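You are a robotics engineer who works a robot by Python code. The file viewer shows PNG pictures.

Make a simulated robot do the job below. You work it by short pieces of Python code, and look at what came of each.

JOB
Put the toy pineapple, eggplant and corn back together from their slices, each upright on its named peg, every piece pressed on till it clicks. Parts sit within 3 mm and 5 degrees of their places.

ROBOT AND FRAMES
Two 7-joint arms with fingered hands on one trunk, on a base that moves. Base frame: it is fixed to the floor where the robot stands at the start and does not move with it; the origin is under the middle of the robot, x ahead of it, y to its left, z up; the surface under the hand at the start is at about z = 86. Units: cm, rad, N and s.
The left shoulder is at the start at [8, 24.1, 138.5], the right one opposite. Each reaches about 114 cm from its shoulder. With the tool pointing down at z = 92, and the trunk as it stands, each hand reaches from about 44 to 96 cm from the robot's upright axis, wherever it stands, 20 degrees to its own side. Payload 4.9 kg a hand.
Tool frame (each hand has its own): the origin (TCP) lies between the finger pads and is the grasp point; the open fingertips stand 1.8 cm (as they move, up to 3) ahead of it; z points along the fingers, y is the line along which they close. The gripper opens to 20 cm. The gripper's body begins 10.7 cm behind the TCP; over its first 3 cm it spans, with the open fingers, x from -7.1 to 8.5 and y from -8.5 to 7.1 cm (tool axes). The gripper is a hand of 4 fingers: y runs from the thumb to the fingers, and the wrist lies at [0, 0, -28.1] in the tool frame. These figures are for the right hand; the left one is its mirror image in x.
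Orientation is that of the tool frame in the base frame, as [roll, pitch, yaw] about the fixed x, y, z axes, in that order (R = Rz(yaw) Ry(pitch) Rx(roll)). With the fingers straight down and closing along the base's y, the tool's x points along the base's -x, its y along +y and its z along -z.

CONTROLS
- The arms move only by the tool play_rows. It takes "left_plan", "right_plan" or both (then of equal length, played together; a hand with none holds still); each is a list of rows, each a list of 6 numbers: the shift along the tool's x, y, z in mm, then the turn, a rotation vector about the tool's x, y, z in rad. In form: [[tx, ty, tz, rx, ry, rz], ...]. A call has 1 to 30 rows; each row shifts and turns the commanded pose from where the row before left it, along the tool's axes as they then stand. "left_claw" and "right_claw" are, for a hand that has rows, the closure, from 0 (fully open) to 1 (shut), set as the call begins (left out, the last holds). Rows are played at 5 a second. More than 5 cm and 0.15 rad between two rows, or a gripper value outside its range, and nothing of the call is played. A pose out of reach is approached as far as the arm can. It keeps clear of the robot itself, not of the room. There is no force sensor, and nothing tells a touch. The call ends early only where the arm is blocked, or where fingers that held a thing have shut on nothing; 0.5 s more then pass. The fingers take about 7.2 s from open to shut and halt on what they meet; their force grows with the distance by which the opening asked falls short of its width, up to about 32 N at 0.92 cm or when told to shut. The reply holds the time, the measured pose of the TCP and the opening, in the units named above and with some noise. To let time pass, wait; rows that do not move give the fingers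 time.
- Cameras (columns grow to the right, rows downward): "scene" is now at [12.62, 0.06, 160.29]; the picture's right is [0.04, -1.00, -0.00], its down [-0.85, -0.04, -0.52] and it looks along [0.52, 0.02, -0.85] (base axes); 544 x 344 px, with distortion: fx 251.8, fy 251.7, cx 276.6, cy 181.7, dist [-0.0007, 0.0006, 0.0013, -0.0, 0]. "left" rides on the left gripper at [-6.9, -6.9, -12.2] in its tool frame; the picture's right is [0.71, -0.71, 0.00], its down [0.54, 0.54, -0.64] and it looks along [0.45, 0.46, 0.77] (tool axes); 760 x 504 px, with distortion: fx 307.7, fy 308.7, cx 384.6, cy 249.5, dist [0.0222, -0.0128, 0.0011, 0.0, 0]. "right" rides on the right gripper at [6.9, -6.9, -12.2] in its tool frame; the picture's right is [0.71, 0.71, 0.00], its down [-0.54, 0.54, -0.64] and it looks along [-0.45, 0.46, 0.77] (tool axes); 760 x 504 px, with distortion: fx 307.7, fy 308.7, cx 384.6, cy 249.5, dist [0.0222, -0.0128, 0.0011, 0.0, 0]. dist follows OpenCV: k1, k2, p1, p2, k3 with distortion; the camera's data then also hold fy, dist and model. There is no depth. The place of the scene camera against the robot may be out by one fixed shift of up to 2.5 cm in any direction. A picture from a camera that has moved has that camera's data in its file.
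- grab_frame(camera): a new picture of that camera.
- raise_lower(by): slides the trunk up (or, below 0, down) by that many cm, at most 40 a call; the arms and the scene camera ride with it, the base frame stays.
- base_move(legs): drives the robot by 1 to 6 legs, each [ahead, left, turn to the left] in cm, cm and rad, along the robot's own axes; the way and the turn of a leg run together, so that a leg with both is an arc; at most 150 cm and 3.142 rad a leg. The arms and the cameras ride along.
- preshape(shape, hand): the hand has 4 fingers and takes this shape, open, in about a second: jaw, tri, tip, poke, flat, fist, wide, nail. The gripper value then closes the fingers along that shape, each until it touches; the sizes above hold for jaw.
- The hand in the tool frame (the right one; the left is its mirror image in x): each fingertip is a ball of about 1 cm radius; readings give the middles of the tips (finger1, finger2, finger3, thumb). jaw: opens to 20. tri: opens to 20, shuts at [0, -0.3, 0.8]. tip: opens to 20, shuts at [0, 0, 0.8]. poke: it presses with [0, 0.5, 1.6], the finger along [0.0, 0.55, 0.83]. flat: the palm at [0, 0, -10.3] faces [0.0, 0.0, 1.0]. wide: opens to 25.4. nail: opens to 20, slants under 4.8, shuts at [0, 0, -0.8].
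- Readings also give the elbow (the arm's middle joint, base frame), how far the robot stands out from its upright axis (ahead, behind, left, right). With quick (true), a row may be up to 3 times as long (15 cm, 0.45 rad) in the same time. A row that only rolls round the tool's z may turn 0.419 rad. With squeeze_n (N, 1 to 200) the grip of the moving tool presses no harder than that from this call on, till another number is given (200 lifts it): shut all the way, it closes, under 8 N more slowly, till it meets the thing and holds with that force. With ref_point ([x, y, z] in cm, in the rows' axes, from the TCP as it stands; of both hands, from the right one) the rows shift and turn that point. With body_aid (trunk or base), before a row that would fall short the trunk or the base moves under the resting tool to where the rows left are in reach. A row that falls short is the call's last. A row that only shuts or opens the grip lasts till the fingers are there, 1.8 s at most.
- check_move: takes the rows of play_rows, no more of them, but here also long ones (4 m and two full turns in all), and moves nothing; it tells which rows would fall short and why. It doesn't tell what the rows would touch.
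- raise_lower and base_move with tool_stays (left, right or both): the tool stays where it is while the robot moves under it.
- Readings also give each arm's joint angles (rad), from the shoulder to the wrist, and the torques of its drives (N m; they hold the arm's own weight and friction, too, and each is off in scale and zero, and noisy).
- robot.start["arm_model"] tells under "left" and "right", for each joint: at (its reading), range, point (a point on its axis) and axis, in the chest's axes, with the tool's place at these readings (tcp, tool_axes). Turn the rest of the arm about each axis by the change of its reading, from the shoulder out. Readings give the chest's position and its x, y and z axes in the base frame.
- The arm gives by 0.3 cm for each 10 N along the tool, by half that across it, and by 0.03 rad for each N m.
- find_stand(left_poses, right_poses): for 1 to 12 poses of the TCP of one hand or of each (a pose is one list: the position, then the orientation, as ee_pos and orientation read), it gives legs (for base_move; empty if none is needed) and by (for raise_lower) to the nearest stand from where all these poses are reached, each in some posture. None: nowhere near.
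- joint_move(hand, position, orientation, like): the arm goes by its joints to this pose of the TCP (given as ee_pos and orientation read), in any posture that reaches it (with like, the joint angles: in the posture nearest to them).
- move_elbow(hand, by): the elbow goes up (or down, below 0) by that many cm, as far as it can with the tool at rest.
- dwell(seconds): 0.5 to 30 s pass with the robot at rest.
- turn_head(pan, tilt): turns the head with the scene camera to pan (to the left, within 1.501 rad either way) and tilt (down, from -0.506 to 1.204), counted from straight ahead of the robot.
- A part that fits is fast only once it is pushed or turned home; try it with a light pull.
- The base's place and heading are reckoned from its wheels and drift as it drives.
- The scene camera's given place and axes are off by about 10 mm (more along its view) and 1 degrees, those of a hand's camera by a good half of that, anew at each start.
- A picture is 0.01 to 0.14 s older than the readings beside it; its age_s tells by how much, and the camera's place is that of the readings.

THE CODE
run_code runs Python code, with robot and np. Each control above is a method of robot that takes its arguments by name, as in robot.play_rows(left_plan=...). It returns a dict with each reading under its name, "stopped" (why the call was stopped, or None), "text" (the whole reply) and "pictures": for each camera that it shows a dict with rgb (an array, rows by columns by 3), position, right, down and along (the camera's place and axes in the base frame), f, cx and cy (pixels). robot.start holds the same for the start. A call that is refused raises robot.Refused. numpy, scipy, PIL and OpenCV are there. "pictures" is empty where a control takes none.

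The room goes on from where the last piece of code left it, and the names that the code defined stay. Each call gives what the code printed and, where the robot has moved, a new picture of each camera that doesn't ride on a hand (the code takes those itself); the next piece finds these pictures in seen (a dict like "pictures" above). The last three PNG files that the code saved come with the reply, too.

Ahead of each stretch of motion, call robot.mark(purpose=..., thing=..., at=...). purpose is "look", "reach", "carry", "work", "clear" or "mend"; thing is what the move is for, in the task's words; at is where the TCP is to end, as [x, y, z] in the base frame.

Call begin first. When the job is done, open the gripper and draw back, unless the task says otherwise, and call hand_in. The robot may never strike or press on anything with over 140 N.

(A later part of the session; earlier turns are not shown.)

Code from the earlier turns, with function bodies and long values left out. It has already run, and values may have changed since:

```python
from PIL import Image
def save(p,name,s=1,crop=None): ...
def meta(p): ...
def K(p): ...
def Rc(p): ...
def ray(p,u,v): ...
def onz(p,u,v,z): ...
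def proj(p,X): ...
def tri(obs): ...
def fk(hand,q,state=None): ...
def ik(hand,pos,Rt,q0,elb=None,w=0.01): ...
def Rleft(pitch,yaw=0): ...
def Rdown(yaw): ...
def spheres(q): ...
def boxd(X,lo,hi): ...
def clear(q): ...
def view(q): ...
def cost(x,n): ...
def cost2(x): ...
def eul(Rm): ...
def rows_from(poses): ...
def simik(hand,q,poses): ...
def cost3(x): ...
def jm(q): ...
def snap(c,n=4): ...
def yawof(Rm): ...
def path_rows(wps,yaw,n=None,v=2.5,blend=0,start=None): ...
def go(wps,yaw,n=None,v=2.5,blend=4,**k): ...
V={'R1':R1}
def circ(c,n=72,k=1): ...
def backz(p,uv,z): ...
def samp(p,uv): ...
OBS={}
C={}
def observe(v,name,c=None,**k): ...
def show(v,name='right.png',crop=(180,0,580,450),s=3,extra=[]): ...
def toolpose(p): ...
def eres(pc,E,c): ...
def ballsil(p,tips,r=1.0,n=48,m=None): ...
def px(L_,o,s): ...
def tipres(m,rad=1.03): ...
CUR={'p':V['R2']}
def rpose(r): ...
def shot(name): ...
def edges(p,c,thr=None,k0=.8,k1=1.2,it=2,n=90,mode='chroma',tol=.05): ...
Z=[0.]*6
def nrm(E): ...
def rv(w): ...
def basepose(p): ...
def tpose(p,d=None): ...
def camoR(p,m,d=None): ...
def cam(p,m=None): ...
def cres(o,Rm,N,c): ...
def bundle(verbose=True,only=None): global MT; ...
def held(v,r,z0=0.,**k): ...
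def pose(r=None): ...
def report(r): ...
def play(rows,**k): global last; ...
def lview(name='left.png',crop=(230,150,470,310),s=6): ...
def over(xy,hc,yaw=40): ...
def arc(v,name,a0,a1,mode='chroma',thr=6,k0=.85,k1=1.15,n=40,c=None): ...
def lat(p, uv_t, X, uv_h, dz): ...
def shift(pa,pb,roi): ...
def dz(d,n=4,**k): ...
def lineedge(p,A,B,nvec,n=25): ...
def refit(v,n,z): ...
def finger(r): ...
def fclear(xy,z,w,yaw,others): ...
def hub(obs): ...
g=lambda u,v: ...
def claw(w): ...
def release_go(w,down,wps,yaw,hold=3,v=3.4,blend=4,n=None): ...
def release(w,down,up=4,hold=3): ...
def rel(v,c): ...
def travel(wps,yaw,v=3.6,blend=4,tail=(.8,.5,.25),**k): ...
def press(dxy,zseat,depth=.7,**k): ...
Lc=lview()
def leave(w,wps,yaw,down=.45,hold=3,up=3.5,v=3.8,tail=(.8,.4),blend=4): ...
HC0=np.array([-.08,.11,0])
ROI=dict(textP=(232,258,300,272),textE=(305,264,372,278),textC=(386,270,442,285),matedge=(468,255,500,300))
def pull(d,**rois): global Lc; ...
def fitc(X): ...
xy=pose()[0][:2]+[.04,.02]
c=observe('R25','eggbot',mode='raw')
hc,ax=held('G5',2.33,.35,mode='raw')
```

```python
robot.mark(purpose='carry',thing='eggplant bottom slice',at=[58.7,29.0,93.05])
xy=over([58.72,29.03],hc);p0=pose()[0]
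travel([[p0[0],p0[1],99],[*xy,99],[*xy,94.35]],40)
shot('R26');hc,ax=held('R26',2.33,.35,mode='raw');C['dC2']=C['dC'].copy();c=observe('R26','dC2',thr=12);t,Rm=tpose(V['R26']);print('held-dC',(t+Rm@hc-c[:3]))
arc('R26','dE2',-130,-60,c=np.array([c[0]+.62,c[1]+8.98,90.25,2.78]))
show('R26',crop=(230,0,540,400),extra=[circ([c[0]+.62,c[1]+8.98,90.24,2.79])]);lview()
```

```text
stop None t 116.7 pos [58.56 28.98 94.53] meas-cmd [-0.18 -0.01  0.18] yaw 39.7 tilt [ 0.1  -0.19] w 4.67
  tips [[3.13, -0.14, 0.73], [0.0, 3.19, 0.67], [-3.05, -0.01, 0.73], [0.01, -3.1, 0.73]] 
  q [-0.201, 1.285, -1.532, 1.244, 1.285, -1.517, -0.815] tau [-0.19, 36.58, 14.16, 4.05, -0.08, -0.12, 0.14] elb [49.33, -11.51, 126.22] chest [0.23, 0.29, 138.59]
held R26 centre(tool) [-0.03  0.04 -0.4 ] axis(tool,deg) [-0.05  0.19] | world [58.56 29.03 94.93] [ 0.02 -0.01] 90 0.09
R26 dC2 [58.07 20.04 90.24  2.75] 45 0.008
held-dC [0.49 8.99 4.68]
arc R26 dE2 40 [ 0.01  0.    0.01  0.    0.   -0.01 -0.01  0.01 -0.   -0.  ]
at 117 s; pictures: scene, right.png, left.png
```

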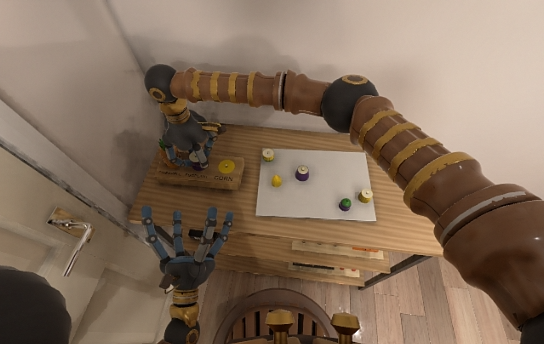

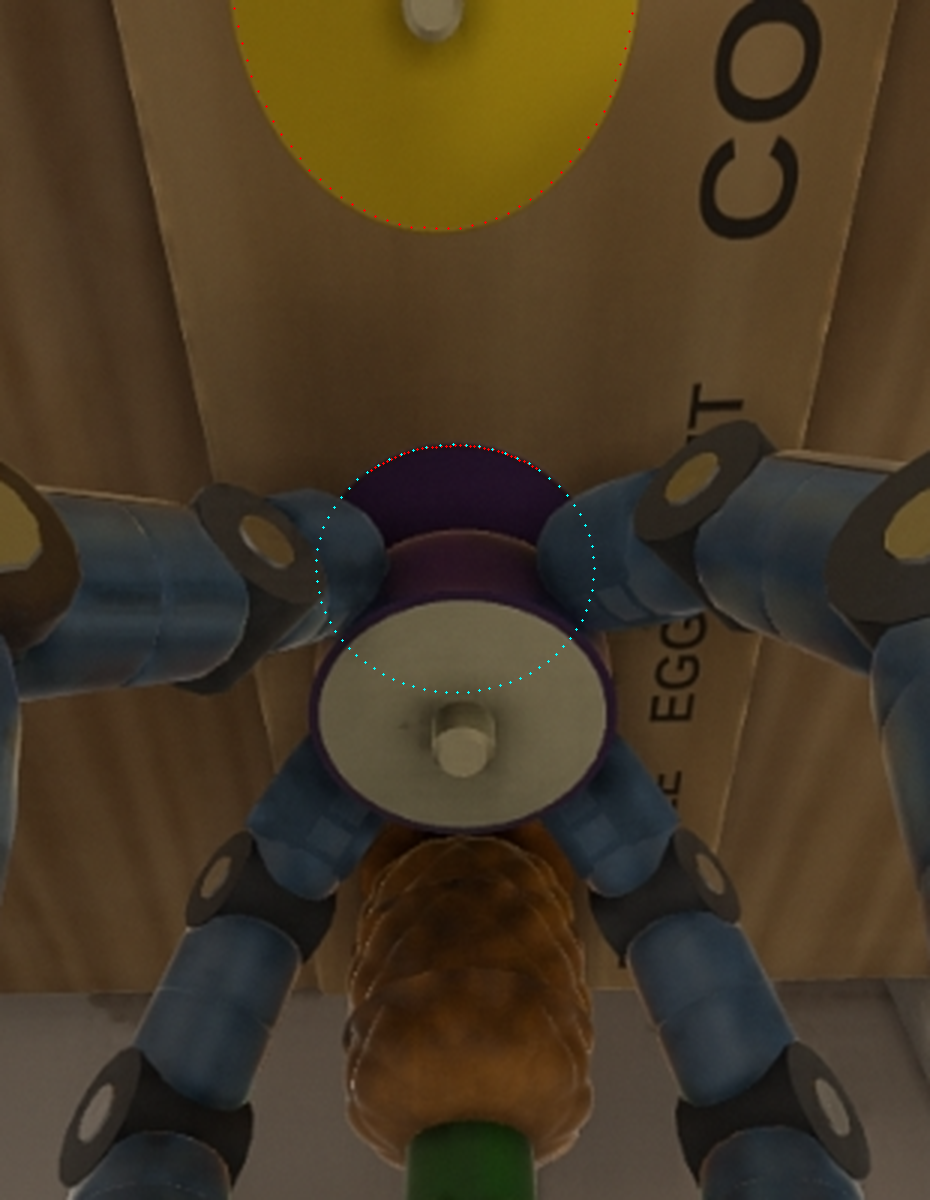

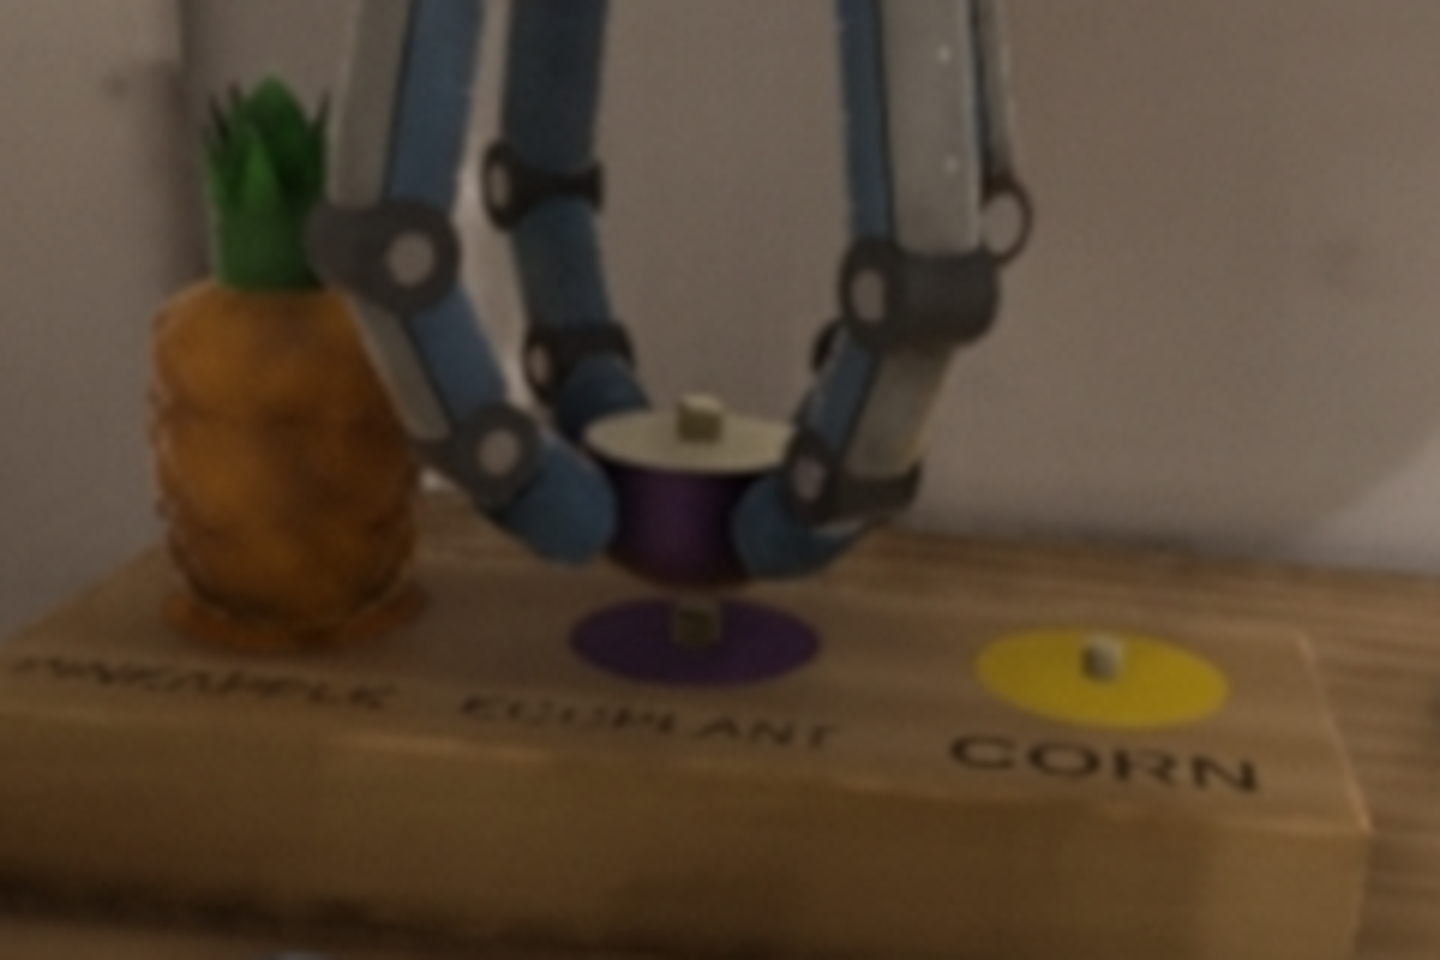

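```python
robot.mark(purpose='work',thing='press eggplant bottom slice on its peg',at=[58.7,29.0,93.05])
press([.11,0],93.0)
shot('R27');hc,ax=held('R27',2.33,.4,mode='raw');c=observe('R27','dC2',thr=12);t,Rm=tpose(V['R27']);print('held-dC',(t+Rm@hc-c[:3]))
show('R27',crop=(230,0,540,400));Lb=lview()
```

```text
stop None t 118.8 pos [58.68 28.93 92.99] meas-cmd [-0.16 -0.06  0.69] yaw 39.6 tilt [ 0.23 -0.18] w 4.72
  tips [[3.13, -0.14, 0.73], [0.0, 3.19, 0.67], [-3.05, -0.01, 0.73], [0.01, -3.1, 0.73]] 
  q [-0.208, 1.278, -1.553, 1.22, 1.285, -1.489, -0.826] tau [-0.17, 28.76, 9.55, 1.8, -0.13, 0.28, 0.03] elb [49.17, -11.24, 125.47] chest [0.21, 0.23, 138.46]
held R27 centre(tool) [-0.02  0.03 -0.45] axis(tool,deg) [-0.02  0.3 ] | world [58.68 28.96 93.44] [0.06 0.06] 90 0.1
R27 dC2 [58.05 20.   90.24  2.75] 45 0.011
held-dC [0.62 8.96 3.19]
at 119 s; pictures: scene, right.png, left.png
```

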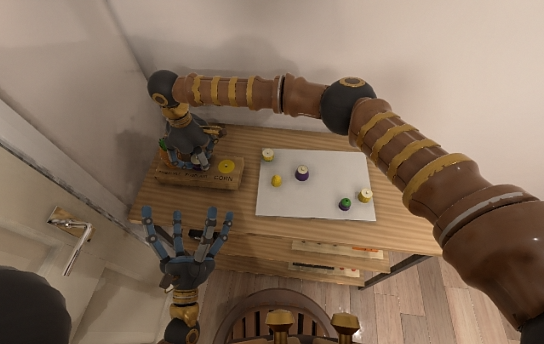

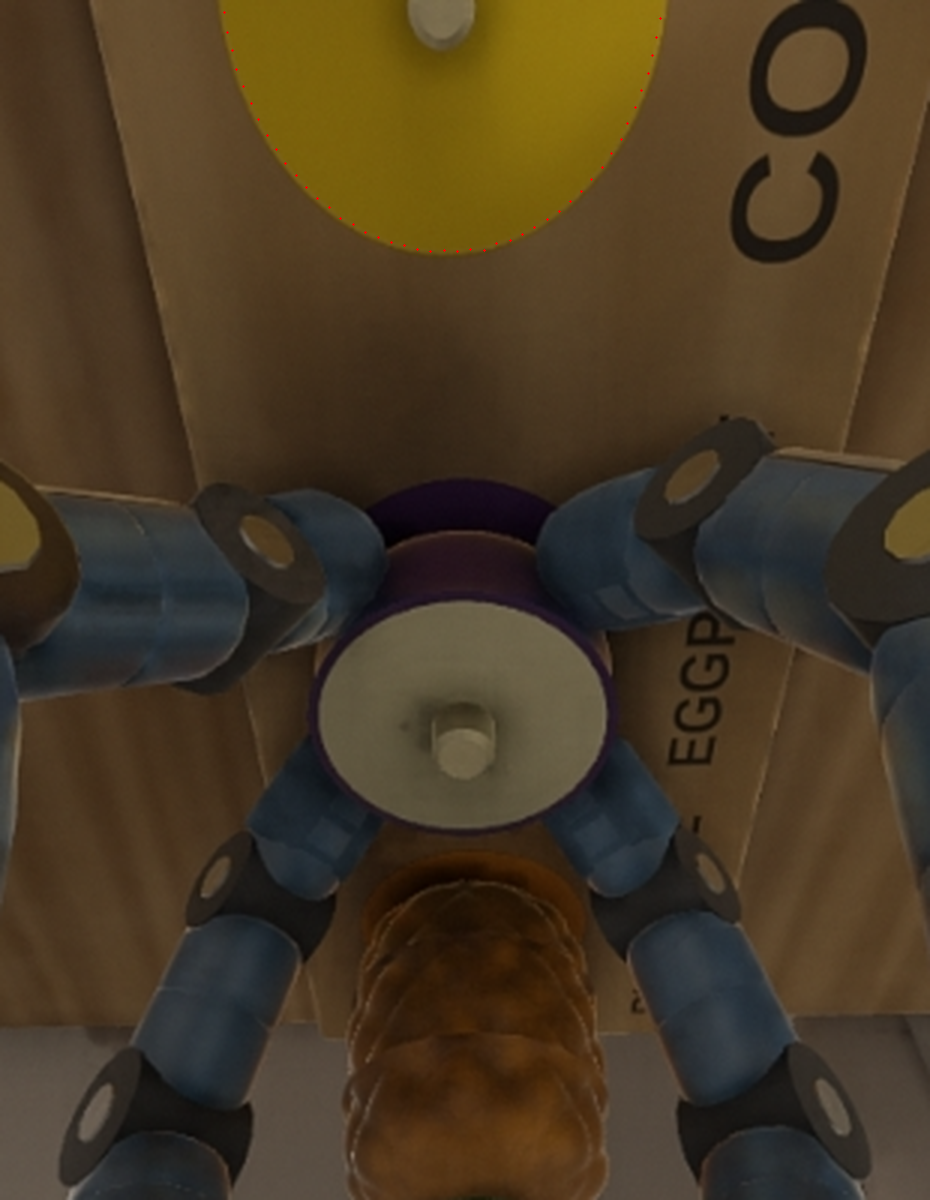

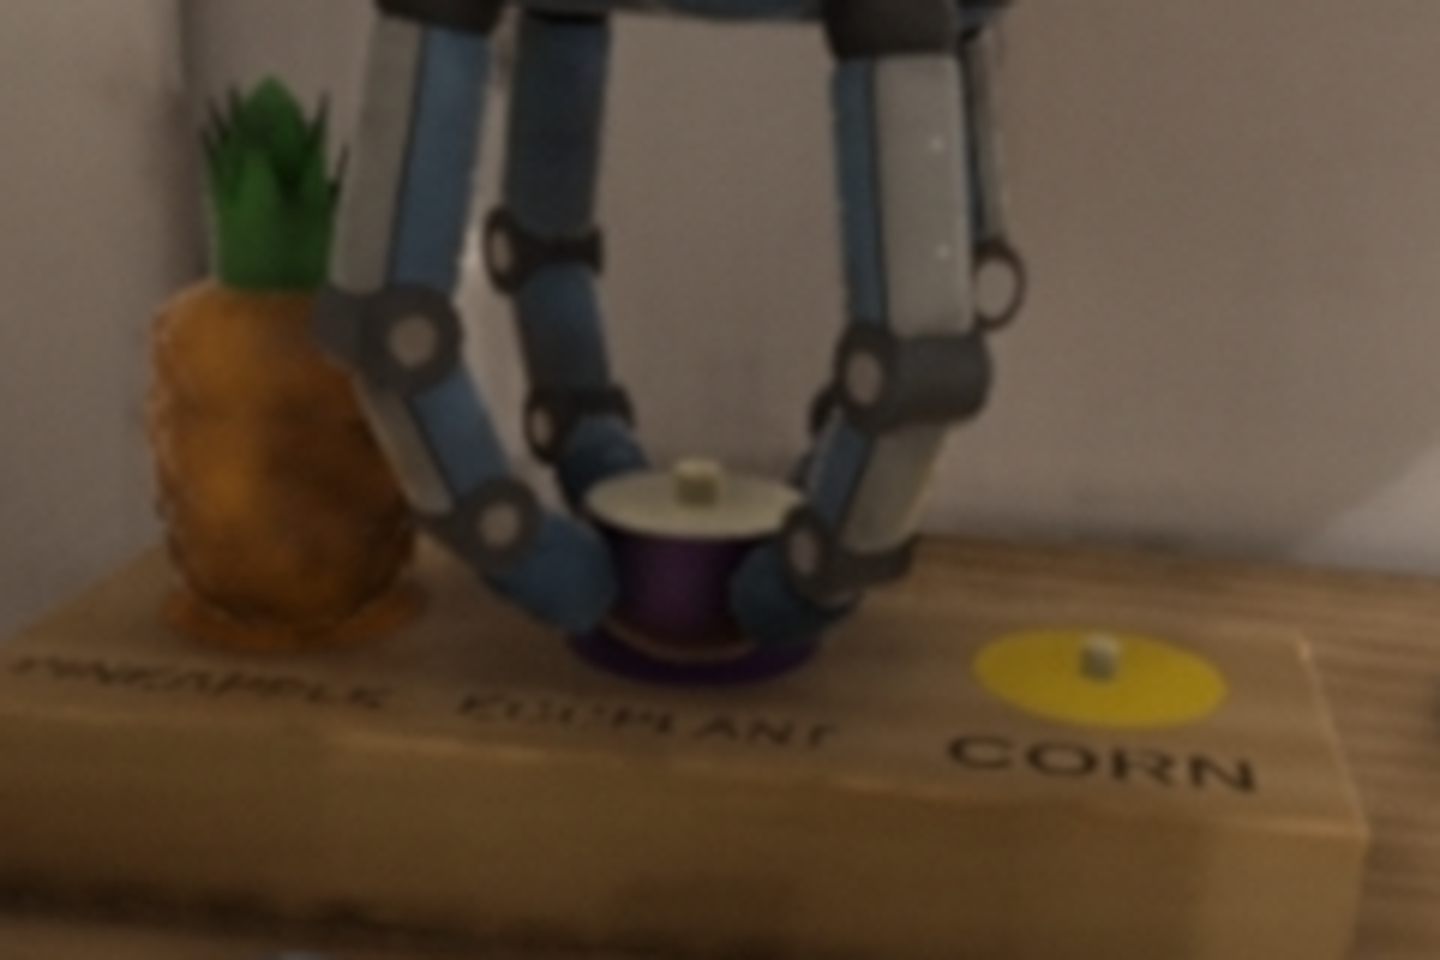

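```python
robot.mark(purpose='work',thing='light pull on eggplant bottom slice',at=[58.7,29.0,93.3])
pull(1.02,piece=(332,225,360,243))
```

```text
stop None t 119.8 pos [58.7  28.99 93.1 ] meas-cmd [-0.15 -0.   -0.22] yaw 39.6 tilt [ 0.06 -0.31] w 4.69
  tips [[3.13, -0.14, 0.73], [0.0, 3.19, 0.67], [-3.05, -0.01, 0.73], [0.01, -3.1, 0.73]] 
  q [-0.204, 1.279, -1.552, 1.227, 1.286, -1.496, -0.822] tau [1.99, 40.58, 17.11, 4.09, -0.34, -0.24, 0.13] elb [49.33, -11.35, 125.52] chest [0.31, 0.4, 138.5]
{'piece': [0.47, -0.17], 'textP': [0.37, -0.1], 'textE': [0.49, -0.04], 'textC': [0.64, -0.0], 'matedge': [0.6, -0.0]}
at 120 s; pictures: scene, left.png
```

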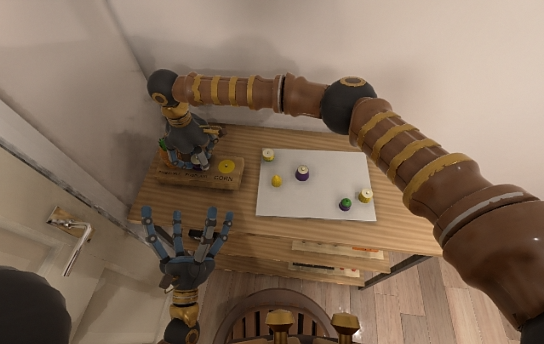

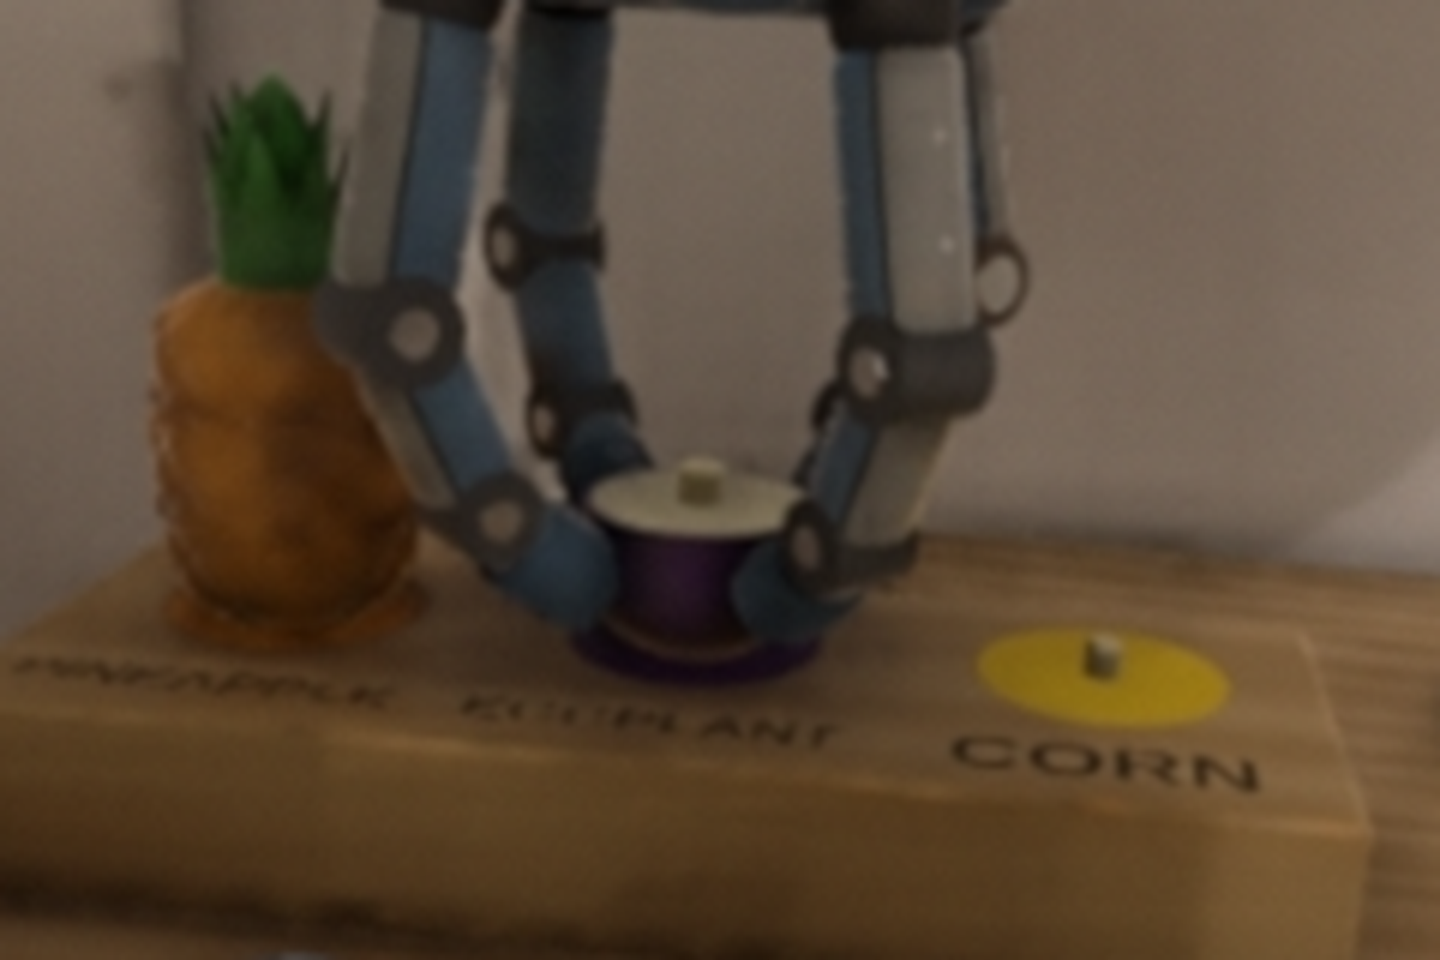

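```python
def leave(w,wps,yaw,down=.3,hold=2,up=3.5,v=3.8,tail=(.8,.4),blend=4):
    p0,R0=pose();p1=p0-[0,0,down]
    rows=rows_from([(p0,R0),(p1,R0)])+[Z]*hold+rows_from([(p1+[0,0,up*s],R0) for s in (0,.15,.5,1)])
    w2=[np.array(x,float) for x in wps];w2[-1]=w2[-1]+[0,0,sum(tail)];stt=(p1+[0,0,up],R0)
    rest=path_rows(w2,yaw,None,v,blend,start=stt);nmax=30-len(rows)-len(tail)
    if len(rest)>nmax: rest=path_rows(w2,yaw,nmax,v,blend,start=stt)
    R1_=Rdown(np.radians(yaw))
    rows+=rest+rows_from([(w2[-1]-[0,0,s],R1_) for s in np.r_[0,np.cumsum(tail)]])
    return play(rows,right_claw=claw(w))
HC0=np.array([-.05,.07,0]);BIAS=np.array([.12,.02])
robot.mark(purpose='clear',thing='eggplant bottom slice',at=[58.7,29.0,96.5])
release(6.2,.3,3.5,2)
shot('R28');c=observe('R28','dC2',thr=12);C['eggbot2']=np.array([58.7,29,93.45,2.33]);c2=observe('R28','eggbot2',mode='raw');print(c2-c)
xy=over(C['eggmid'],HC0,48)+BIAS
robot.mark(purpose='reach',thing='eggplant middle slice',at=[57.85,-5.8,89.2])
travel([[58.4,23,99],[*xy,97.5],[*xy,93.8]],48,tail=(.8,.4))
shot('R29');c=observe('R29','eggmid',mode='raw');print(rel('R29',c));observe('R29','cornbot',mode='raw')
show('R29',crop=(180,0,600,400));lview()
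```

```text
stop None t 121.5 pos [58.77 28.89 96.47] meas-cmd [-0.08 -0.1  -0.05] yaw 39.6 tilt [ 0.07 -0.17] w 6.27
  tips [[3.99, -0.12, 0.76], [-0.01, 4.1, 0.79], [-4.12, -0.05, 0.81], [0.01, -4.09, 0.81]] 
  q [-0.197, 1.309, -1.517, 1.257, 1.302, -1.541, -0.812] tau [-0.41, 36.02, 15.01, 2.69, 0.15, -0.26, 0.29] elb [49.39, -11.77, 127.08] chest [0.27, 0.37, 138.52]
R28 dC2 [58.09 19.95 90.24  2.72] 44 0.011
R28 eggbot2 [58.75 28.93 93.45  2.34] 90 0.006
[ 0.66  8.98  3.21 -0.39]
stop None t 125.5 pos [57.85 -5.8  93.87] meas-cmd [-0.13 -0.    0.07] yaw 47.8 tilt [ 0.13 -0.24] w 6.29
  tips [[3.99, -0.12, 0.76], [-0.01, 4.1, 0.79], [-4.12, -0.05, 0.81], [0.01, -4.09, 0.81]] 
  q [0.613, 1.274, -1.73, 1.946, 1.232, -1.541, -1.042] tau [0.61, 25.97, 14.23, 4.13, -0.16, -0.22, 0.08] elb [44.93, -45.04, 124.92] chest [0.3, 0.01, 138.48]
R29 eggmid [57.89 -5.72 90.41  1.72] 90 0.006
[ 0.04  0.08 -3.46]
R29 cornbot [64.29  6.84 90.05  1.73] 21 0.028
at 126 s; pictures: scene, right.png, left.png
```

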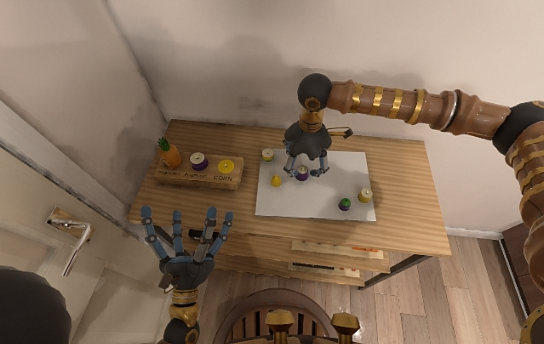

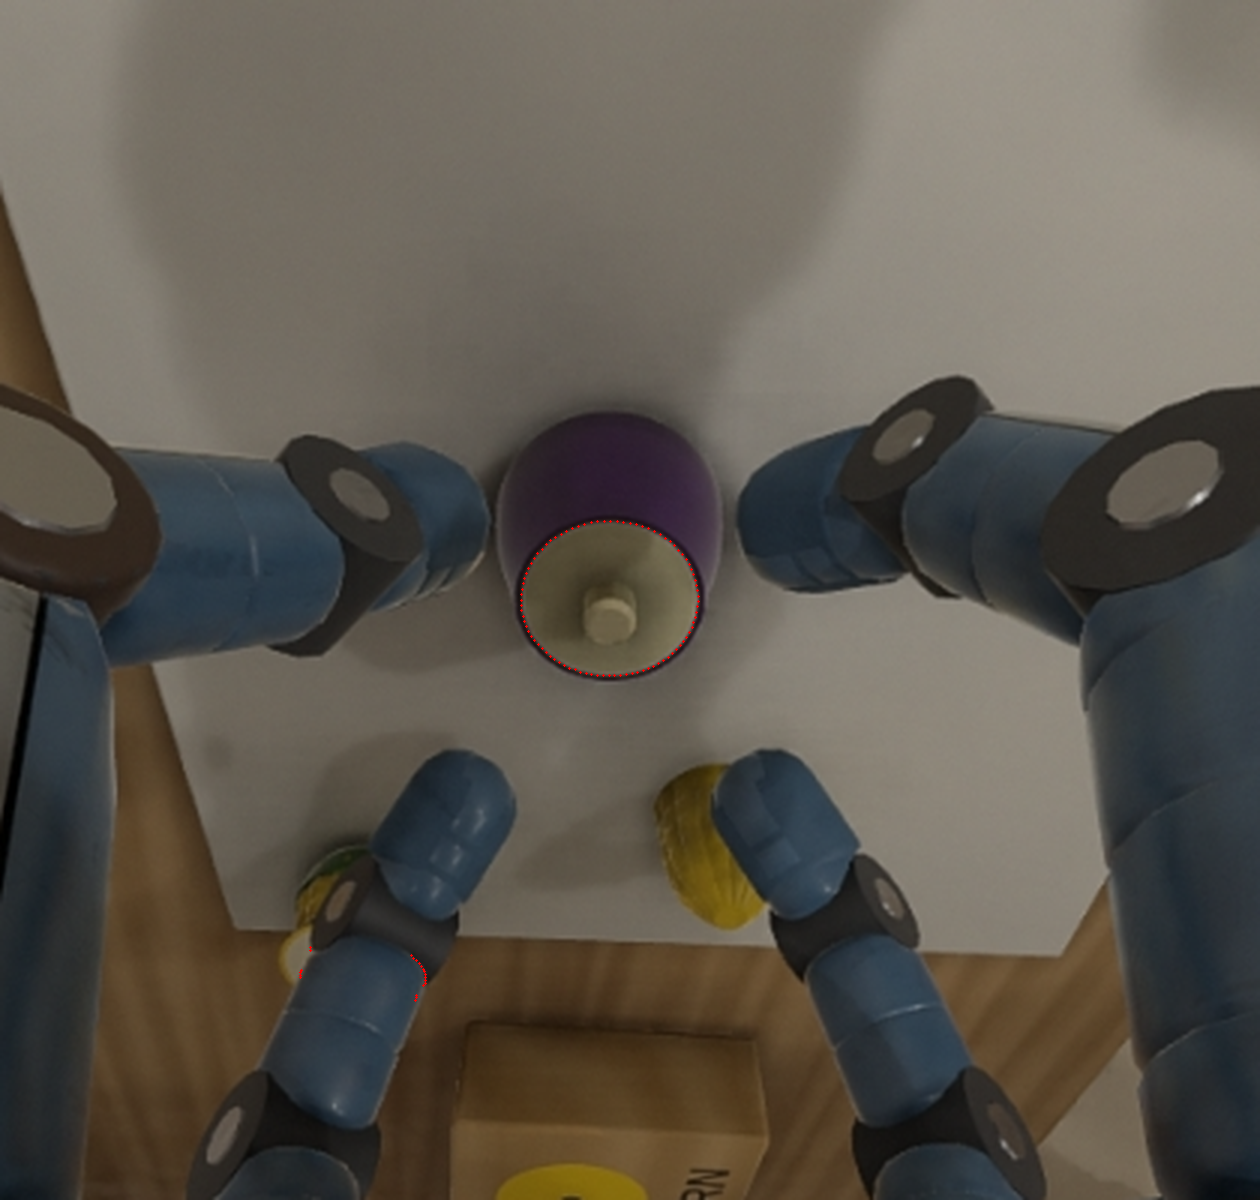

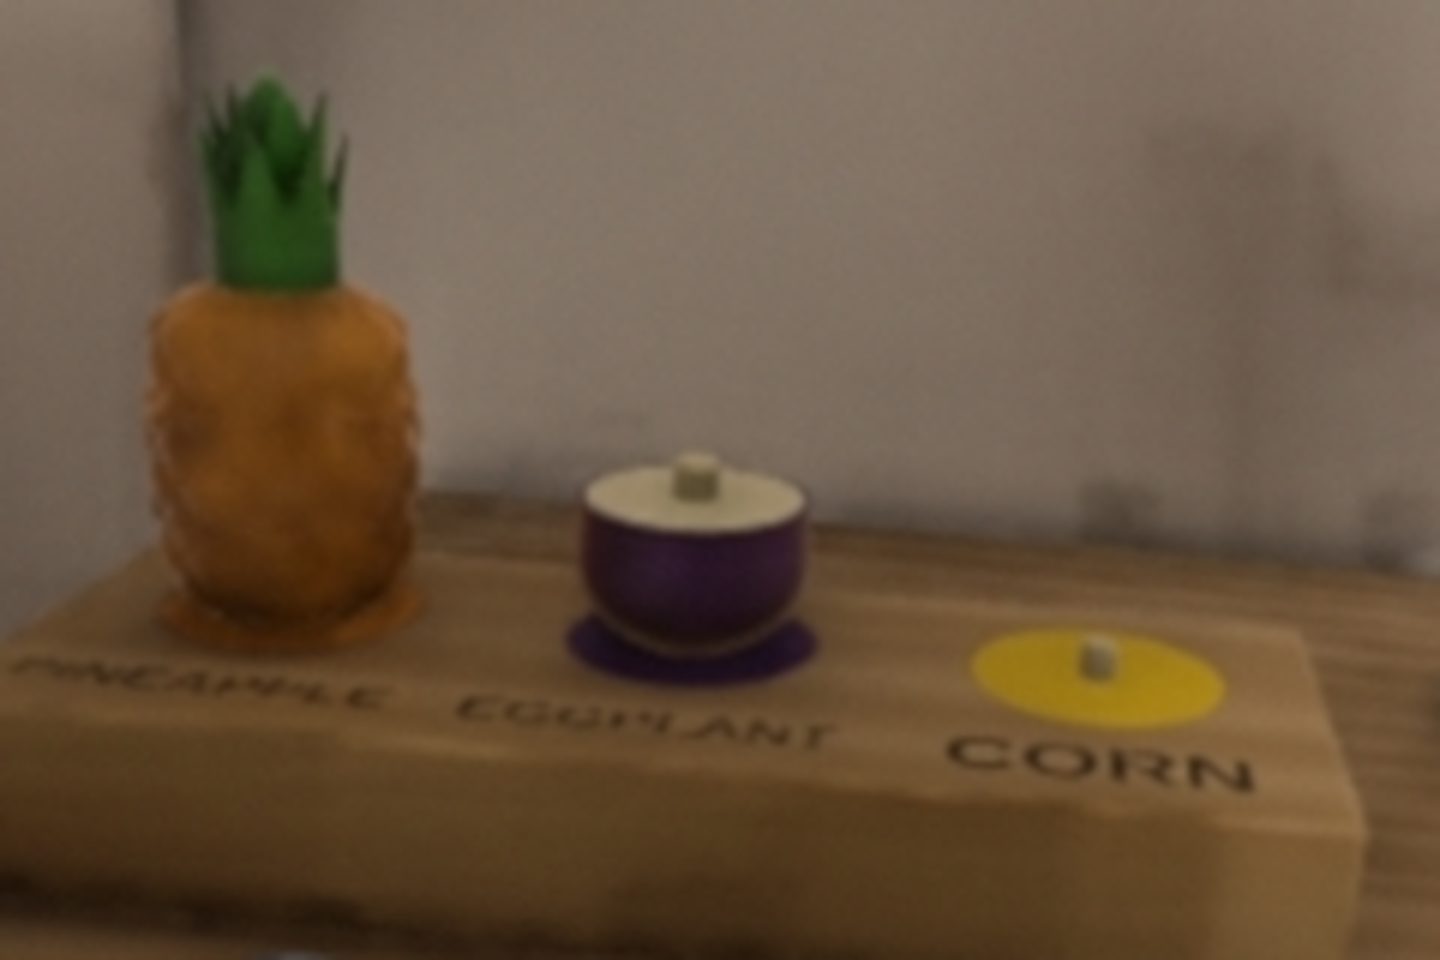

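```python
OBS.pop(('R29','cornbot'))
Ld=CUR['l']
def facecent(p,roi,lo=70,hi=105):
    A=p['rgb'][roi[1]:roi[3],roi[0]:roi[2]];return A
for nm,A in dict(press=Lb,pull=Lc).items():
    print(nm,{n:shift(A,Ld,roi).round(2).tolist() for n,roi in dict(face=(334,234,358,244),peg=(339,228,353,236),low=(336,254,352,262),disc=(330,261,362,268),crown=(262,158,290,200),dC=(390,252,440,275),**ROI).items()})
im=Image.new('RGB',(1620,720))
for i,p in enumerate([Lb,Lc,Ld]): im.paste(Image.fromarray(np.clip(p['rgb'][215:275,324:369]*1.4,0,255).astype(np.uint8)).resize((540,720),Image.BICUBIC),(540*i,0))
im.save('a.png')
held('R28',2.33,-3,mode='raw');held('R27',2.33,.4,mode='raw');held('R25',2.33,.3,mode='raw');held('R24',2.33,-3.7,mode='raw')
show('R28','b.png',crop=(230,0,540,400))
```

```text
press {'face': [-0.43, -0.96], 'peg': [0.25, -1.1], 'low': [-0.68, -0.78], 'disc': [-1.05, -0.15], 'crown': [-0.5, 0.0], 'dC': [-0.36, 0.04], 'textP': [0.19, -6.47], 'textE': [0.27, -7.04], 'textC': [-0.2, 0.05], 'matedge': [-0.0, 0.25]}
pull {'face': [-0.92, -0.81], 'peg': [-0.62, -0.71], 'low': [-0.95, -0.64], 'disc': [-1.47, 0.02], 'crown': [-1.1, 0.33], 'dC': [-1.04, 0.11], 'textP': [-0.93, -0.14], 'textE': [-0.79, -0.43], 'textC': [-0.84, 0.04], 'matedge': [-0.76, 0.16]}
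held R28 centre(tool) [0.   0.03 2.98] axis(tool,deg) [-0.14  0.14] | world [58.75 28.91 93.48] [0.08 0.03] 90 0.09
held R27 centre(tool) [-0.02  0.03 -0.45] axis(tool,deg) [-0.02  0.3 ] | world [58.68 28.96 93.44] [0.06 0.06] 90 0.1
held R25 centre(tool) [-0.19  0.04 -0.23] axis(tool,deg) [-0.05  0.14] | world [ 54.64 -19.03  90.21] [-0.11  0.06] 90 0.08
held R24 centre(tool) [-0.16  0.07  3.64] axis(tool,deg) [-0.08  0.12] | world [ 54.69 -19.02  90.25] [-0.02  0.06] 90 0.09
at 126 s; pictures: a.png, b.png
```

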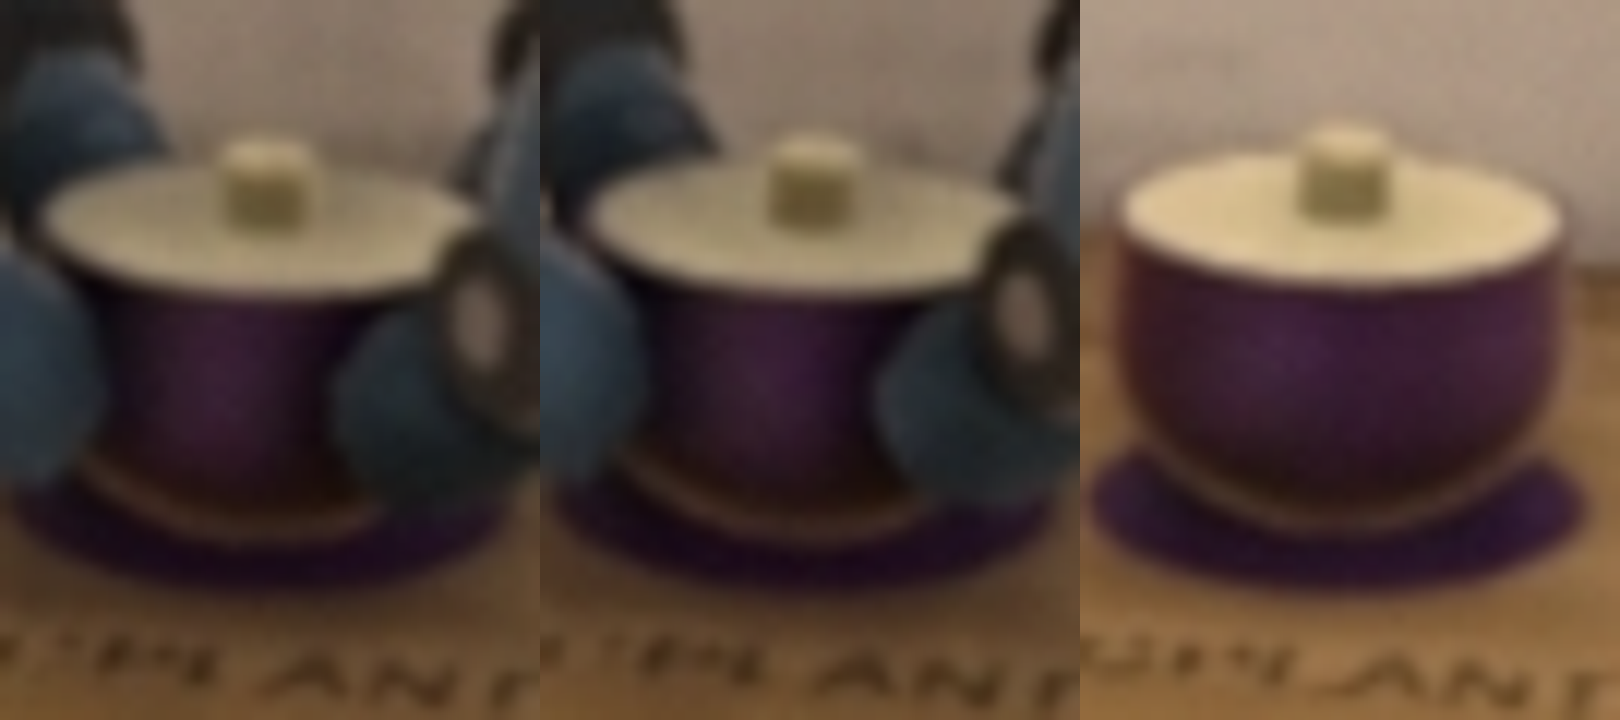

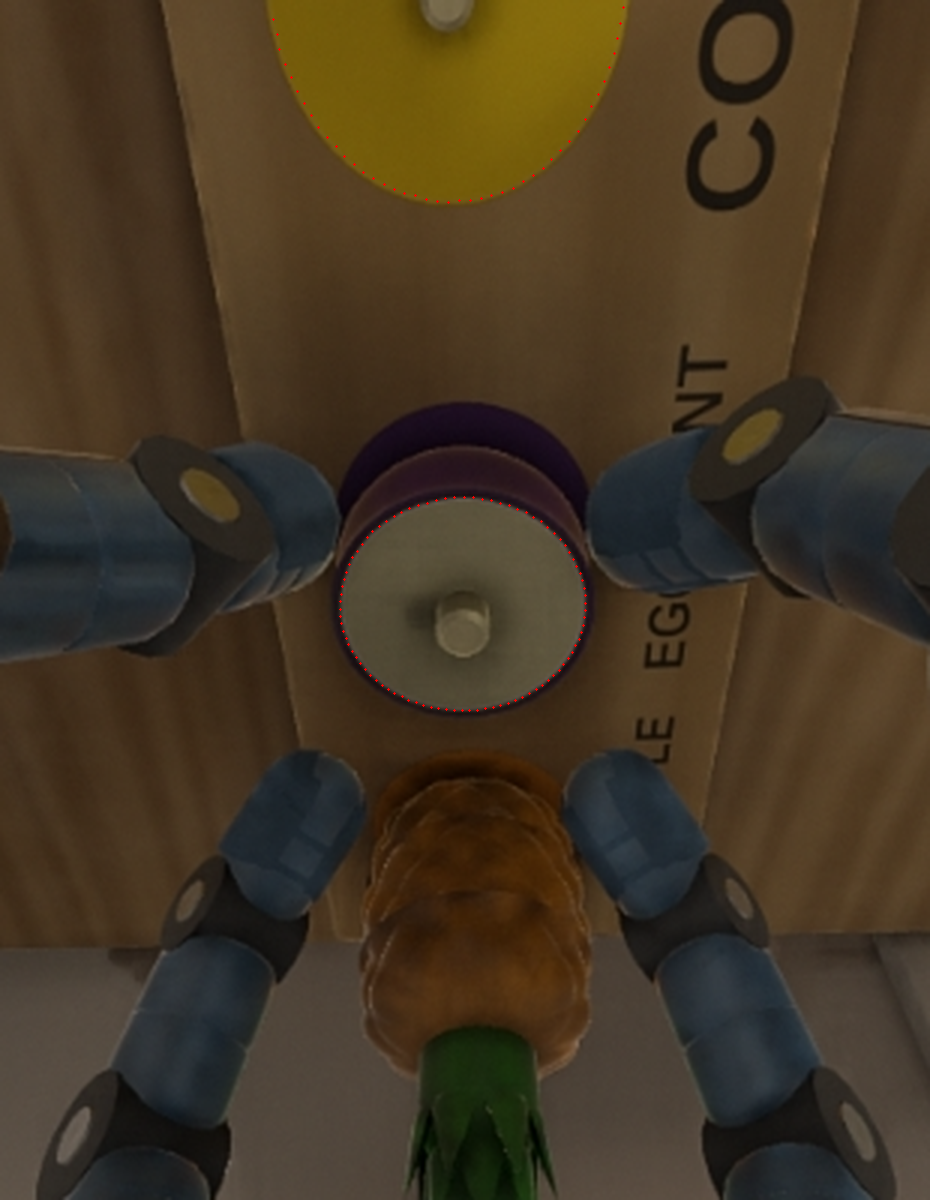

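```python
LEpress,LEfree=Lb,Ld
xy=pose()[0][:2]+[.04,0]
go([[*xy,92.3],[*xy,89.2]],48,n=6,blend=.5)
shot('R30');c=observe('R30','eggmid',mode='raw');print(rel('R30',c));held('R30',1.72,1.1,mode='raw')
assert np.linalg.norm(rel('R30',c)[:2])<.4
play([Z]*4,right_claw=1.0,squeeze_n=18)
shot('G6');hc,ax=held('G6',1.72,1.15,mode='raw');show('G6','a.png',crop=(200,0,650,400))
assert np.degrees(np.linalg.norm(ax[:2]))<1.5
robot.mark(purpose='carry',thing='eggplant middle slice',at=[58.7,29.0,95.7])
xy=over([58.72,28.97],hc)+BIAS;p0=pose()[0]
travel([[p0[0],p0[1],98.5],[*xy,101],[*xy,97.1]],40)
shot('R31');hc,ax=held('R31',1.72,1.15,mode='raw');c=observe('R31','dC2',thr=12);t,Rm=tpose(V['R31']);print('held-dC',(t+Rm@hc-c[:3]))
show('R31',crop=(230,0,540,400),extra=[circ([c[0]+.63,c[1]+8.98,93.5,2.33])]);lview()
```

```text
stop None t 127.2 pos [57.77 -5.84 89.38] meas-cmd [-0.25 -0.05  0.18] yaw 47.8 tilt [ 0.16 -0.22] w 6.29
  tips [[3.99, -0.12, 0.76], [-0.01, 4.1, 0.79], [-4.12, -0.05, 0.81], [0.01, -4.09, 0.81]] 
  q [0.613, 1.223, -1.785, 1.901, 1.168, -1.496, -1.063] tau [0.33, 25.59, 14.98, 4.36, -0.08, -0.13, 0.13] elb [44.45, -44.65, 122.41] chest [0.3, 0.01, 138.48]
R30 eggmid [57.81 -5.76 90.41  1.72] 90 0.007
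[0.04 0.09 1.03]
held R30 centre(tool) [-0.06  0.   -1.07] axis(tool,deg) [-0.06 -0.16] | world [57.81 -5.79 90.45] [ 0.32 -0.29] 90 0.1
stop None t 129.3 pos [57.78 -5.8  89.35] meas-cmd [-0.24 -0.01  0.15] yaw 47.8 tilt [ 0.11 -0.19] w 4.1
  tips [[2.92, -0.04, 0.87], [0.1, 2.96, 0.77], [-2.92, 0.11, 0.79], [-0.02, -2.89, 0.74]] 
  q [0.611, 1.222, -1.785, 1.899, 1.168, -1.496, -1.063] tau [-0.24, 26.76, 15.06, 4.43, -0.18, -0.2, 0.17] elb [44.9, -44.82, 122.39] chest [0.3, 0.02, 138.47]
held G6 centre(tool) [ 0.02  0.01 -1.12] axis(tool,deg) [-0.23  0.24] | world [57.76 -5.81 90.47] [0.09 0.15] 90 0.1
stop None t 134.2 pos [58.72 29.03 97.15] meas-cmd [-0.14  0.04  0.05] yaw 40.1 tilt [0.2  0.09] w 4.1
  tips [[2.92, -0.04, 0.87], [-0.07, 2.88, 0.73], [-2.99, -0.01, 0.77], [0.03, -2.87, 0.68]] 
  q [-0.188, 1.325, -1.529, 1.274, 1.318, -1.534, -0.81] tau [0.72, 34.96, 14.21, 2.33, -0.17, 0.0, 0.08] elb [49.68, -11.64, 127.73] chest [0.29, 0.18, 138.46]
held R31 centre(tool) [-0.04 -0.03 -1.12] axis(tool,deg) [0.62 0.93] | world [58.77 29.03 98.27] [-0.87  0.4 ] 90 0.09
R31 dC2 [58.13 20.12 90.24  2.73] 44 0.008
held-dC [0.64 8.91 8.02]
at 134 s; pictures: scene, a.png, right.png, left.png
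```

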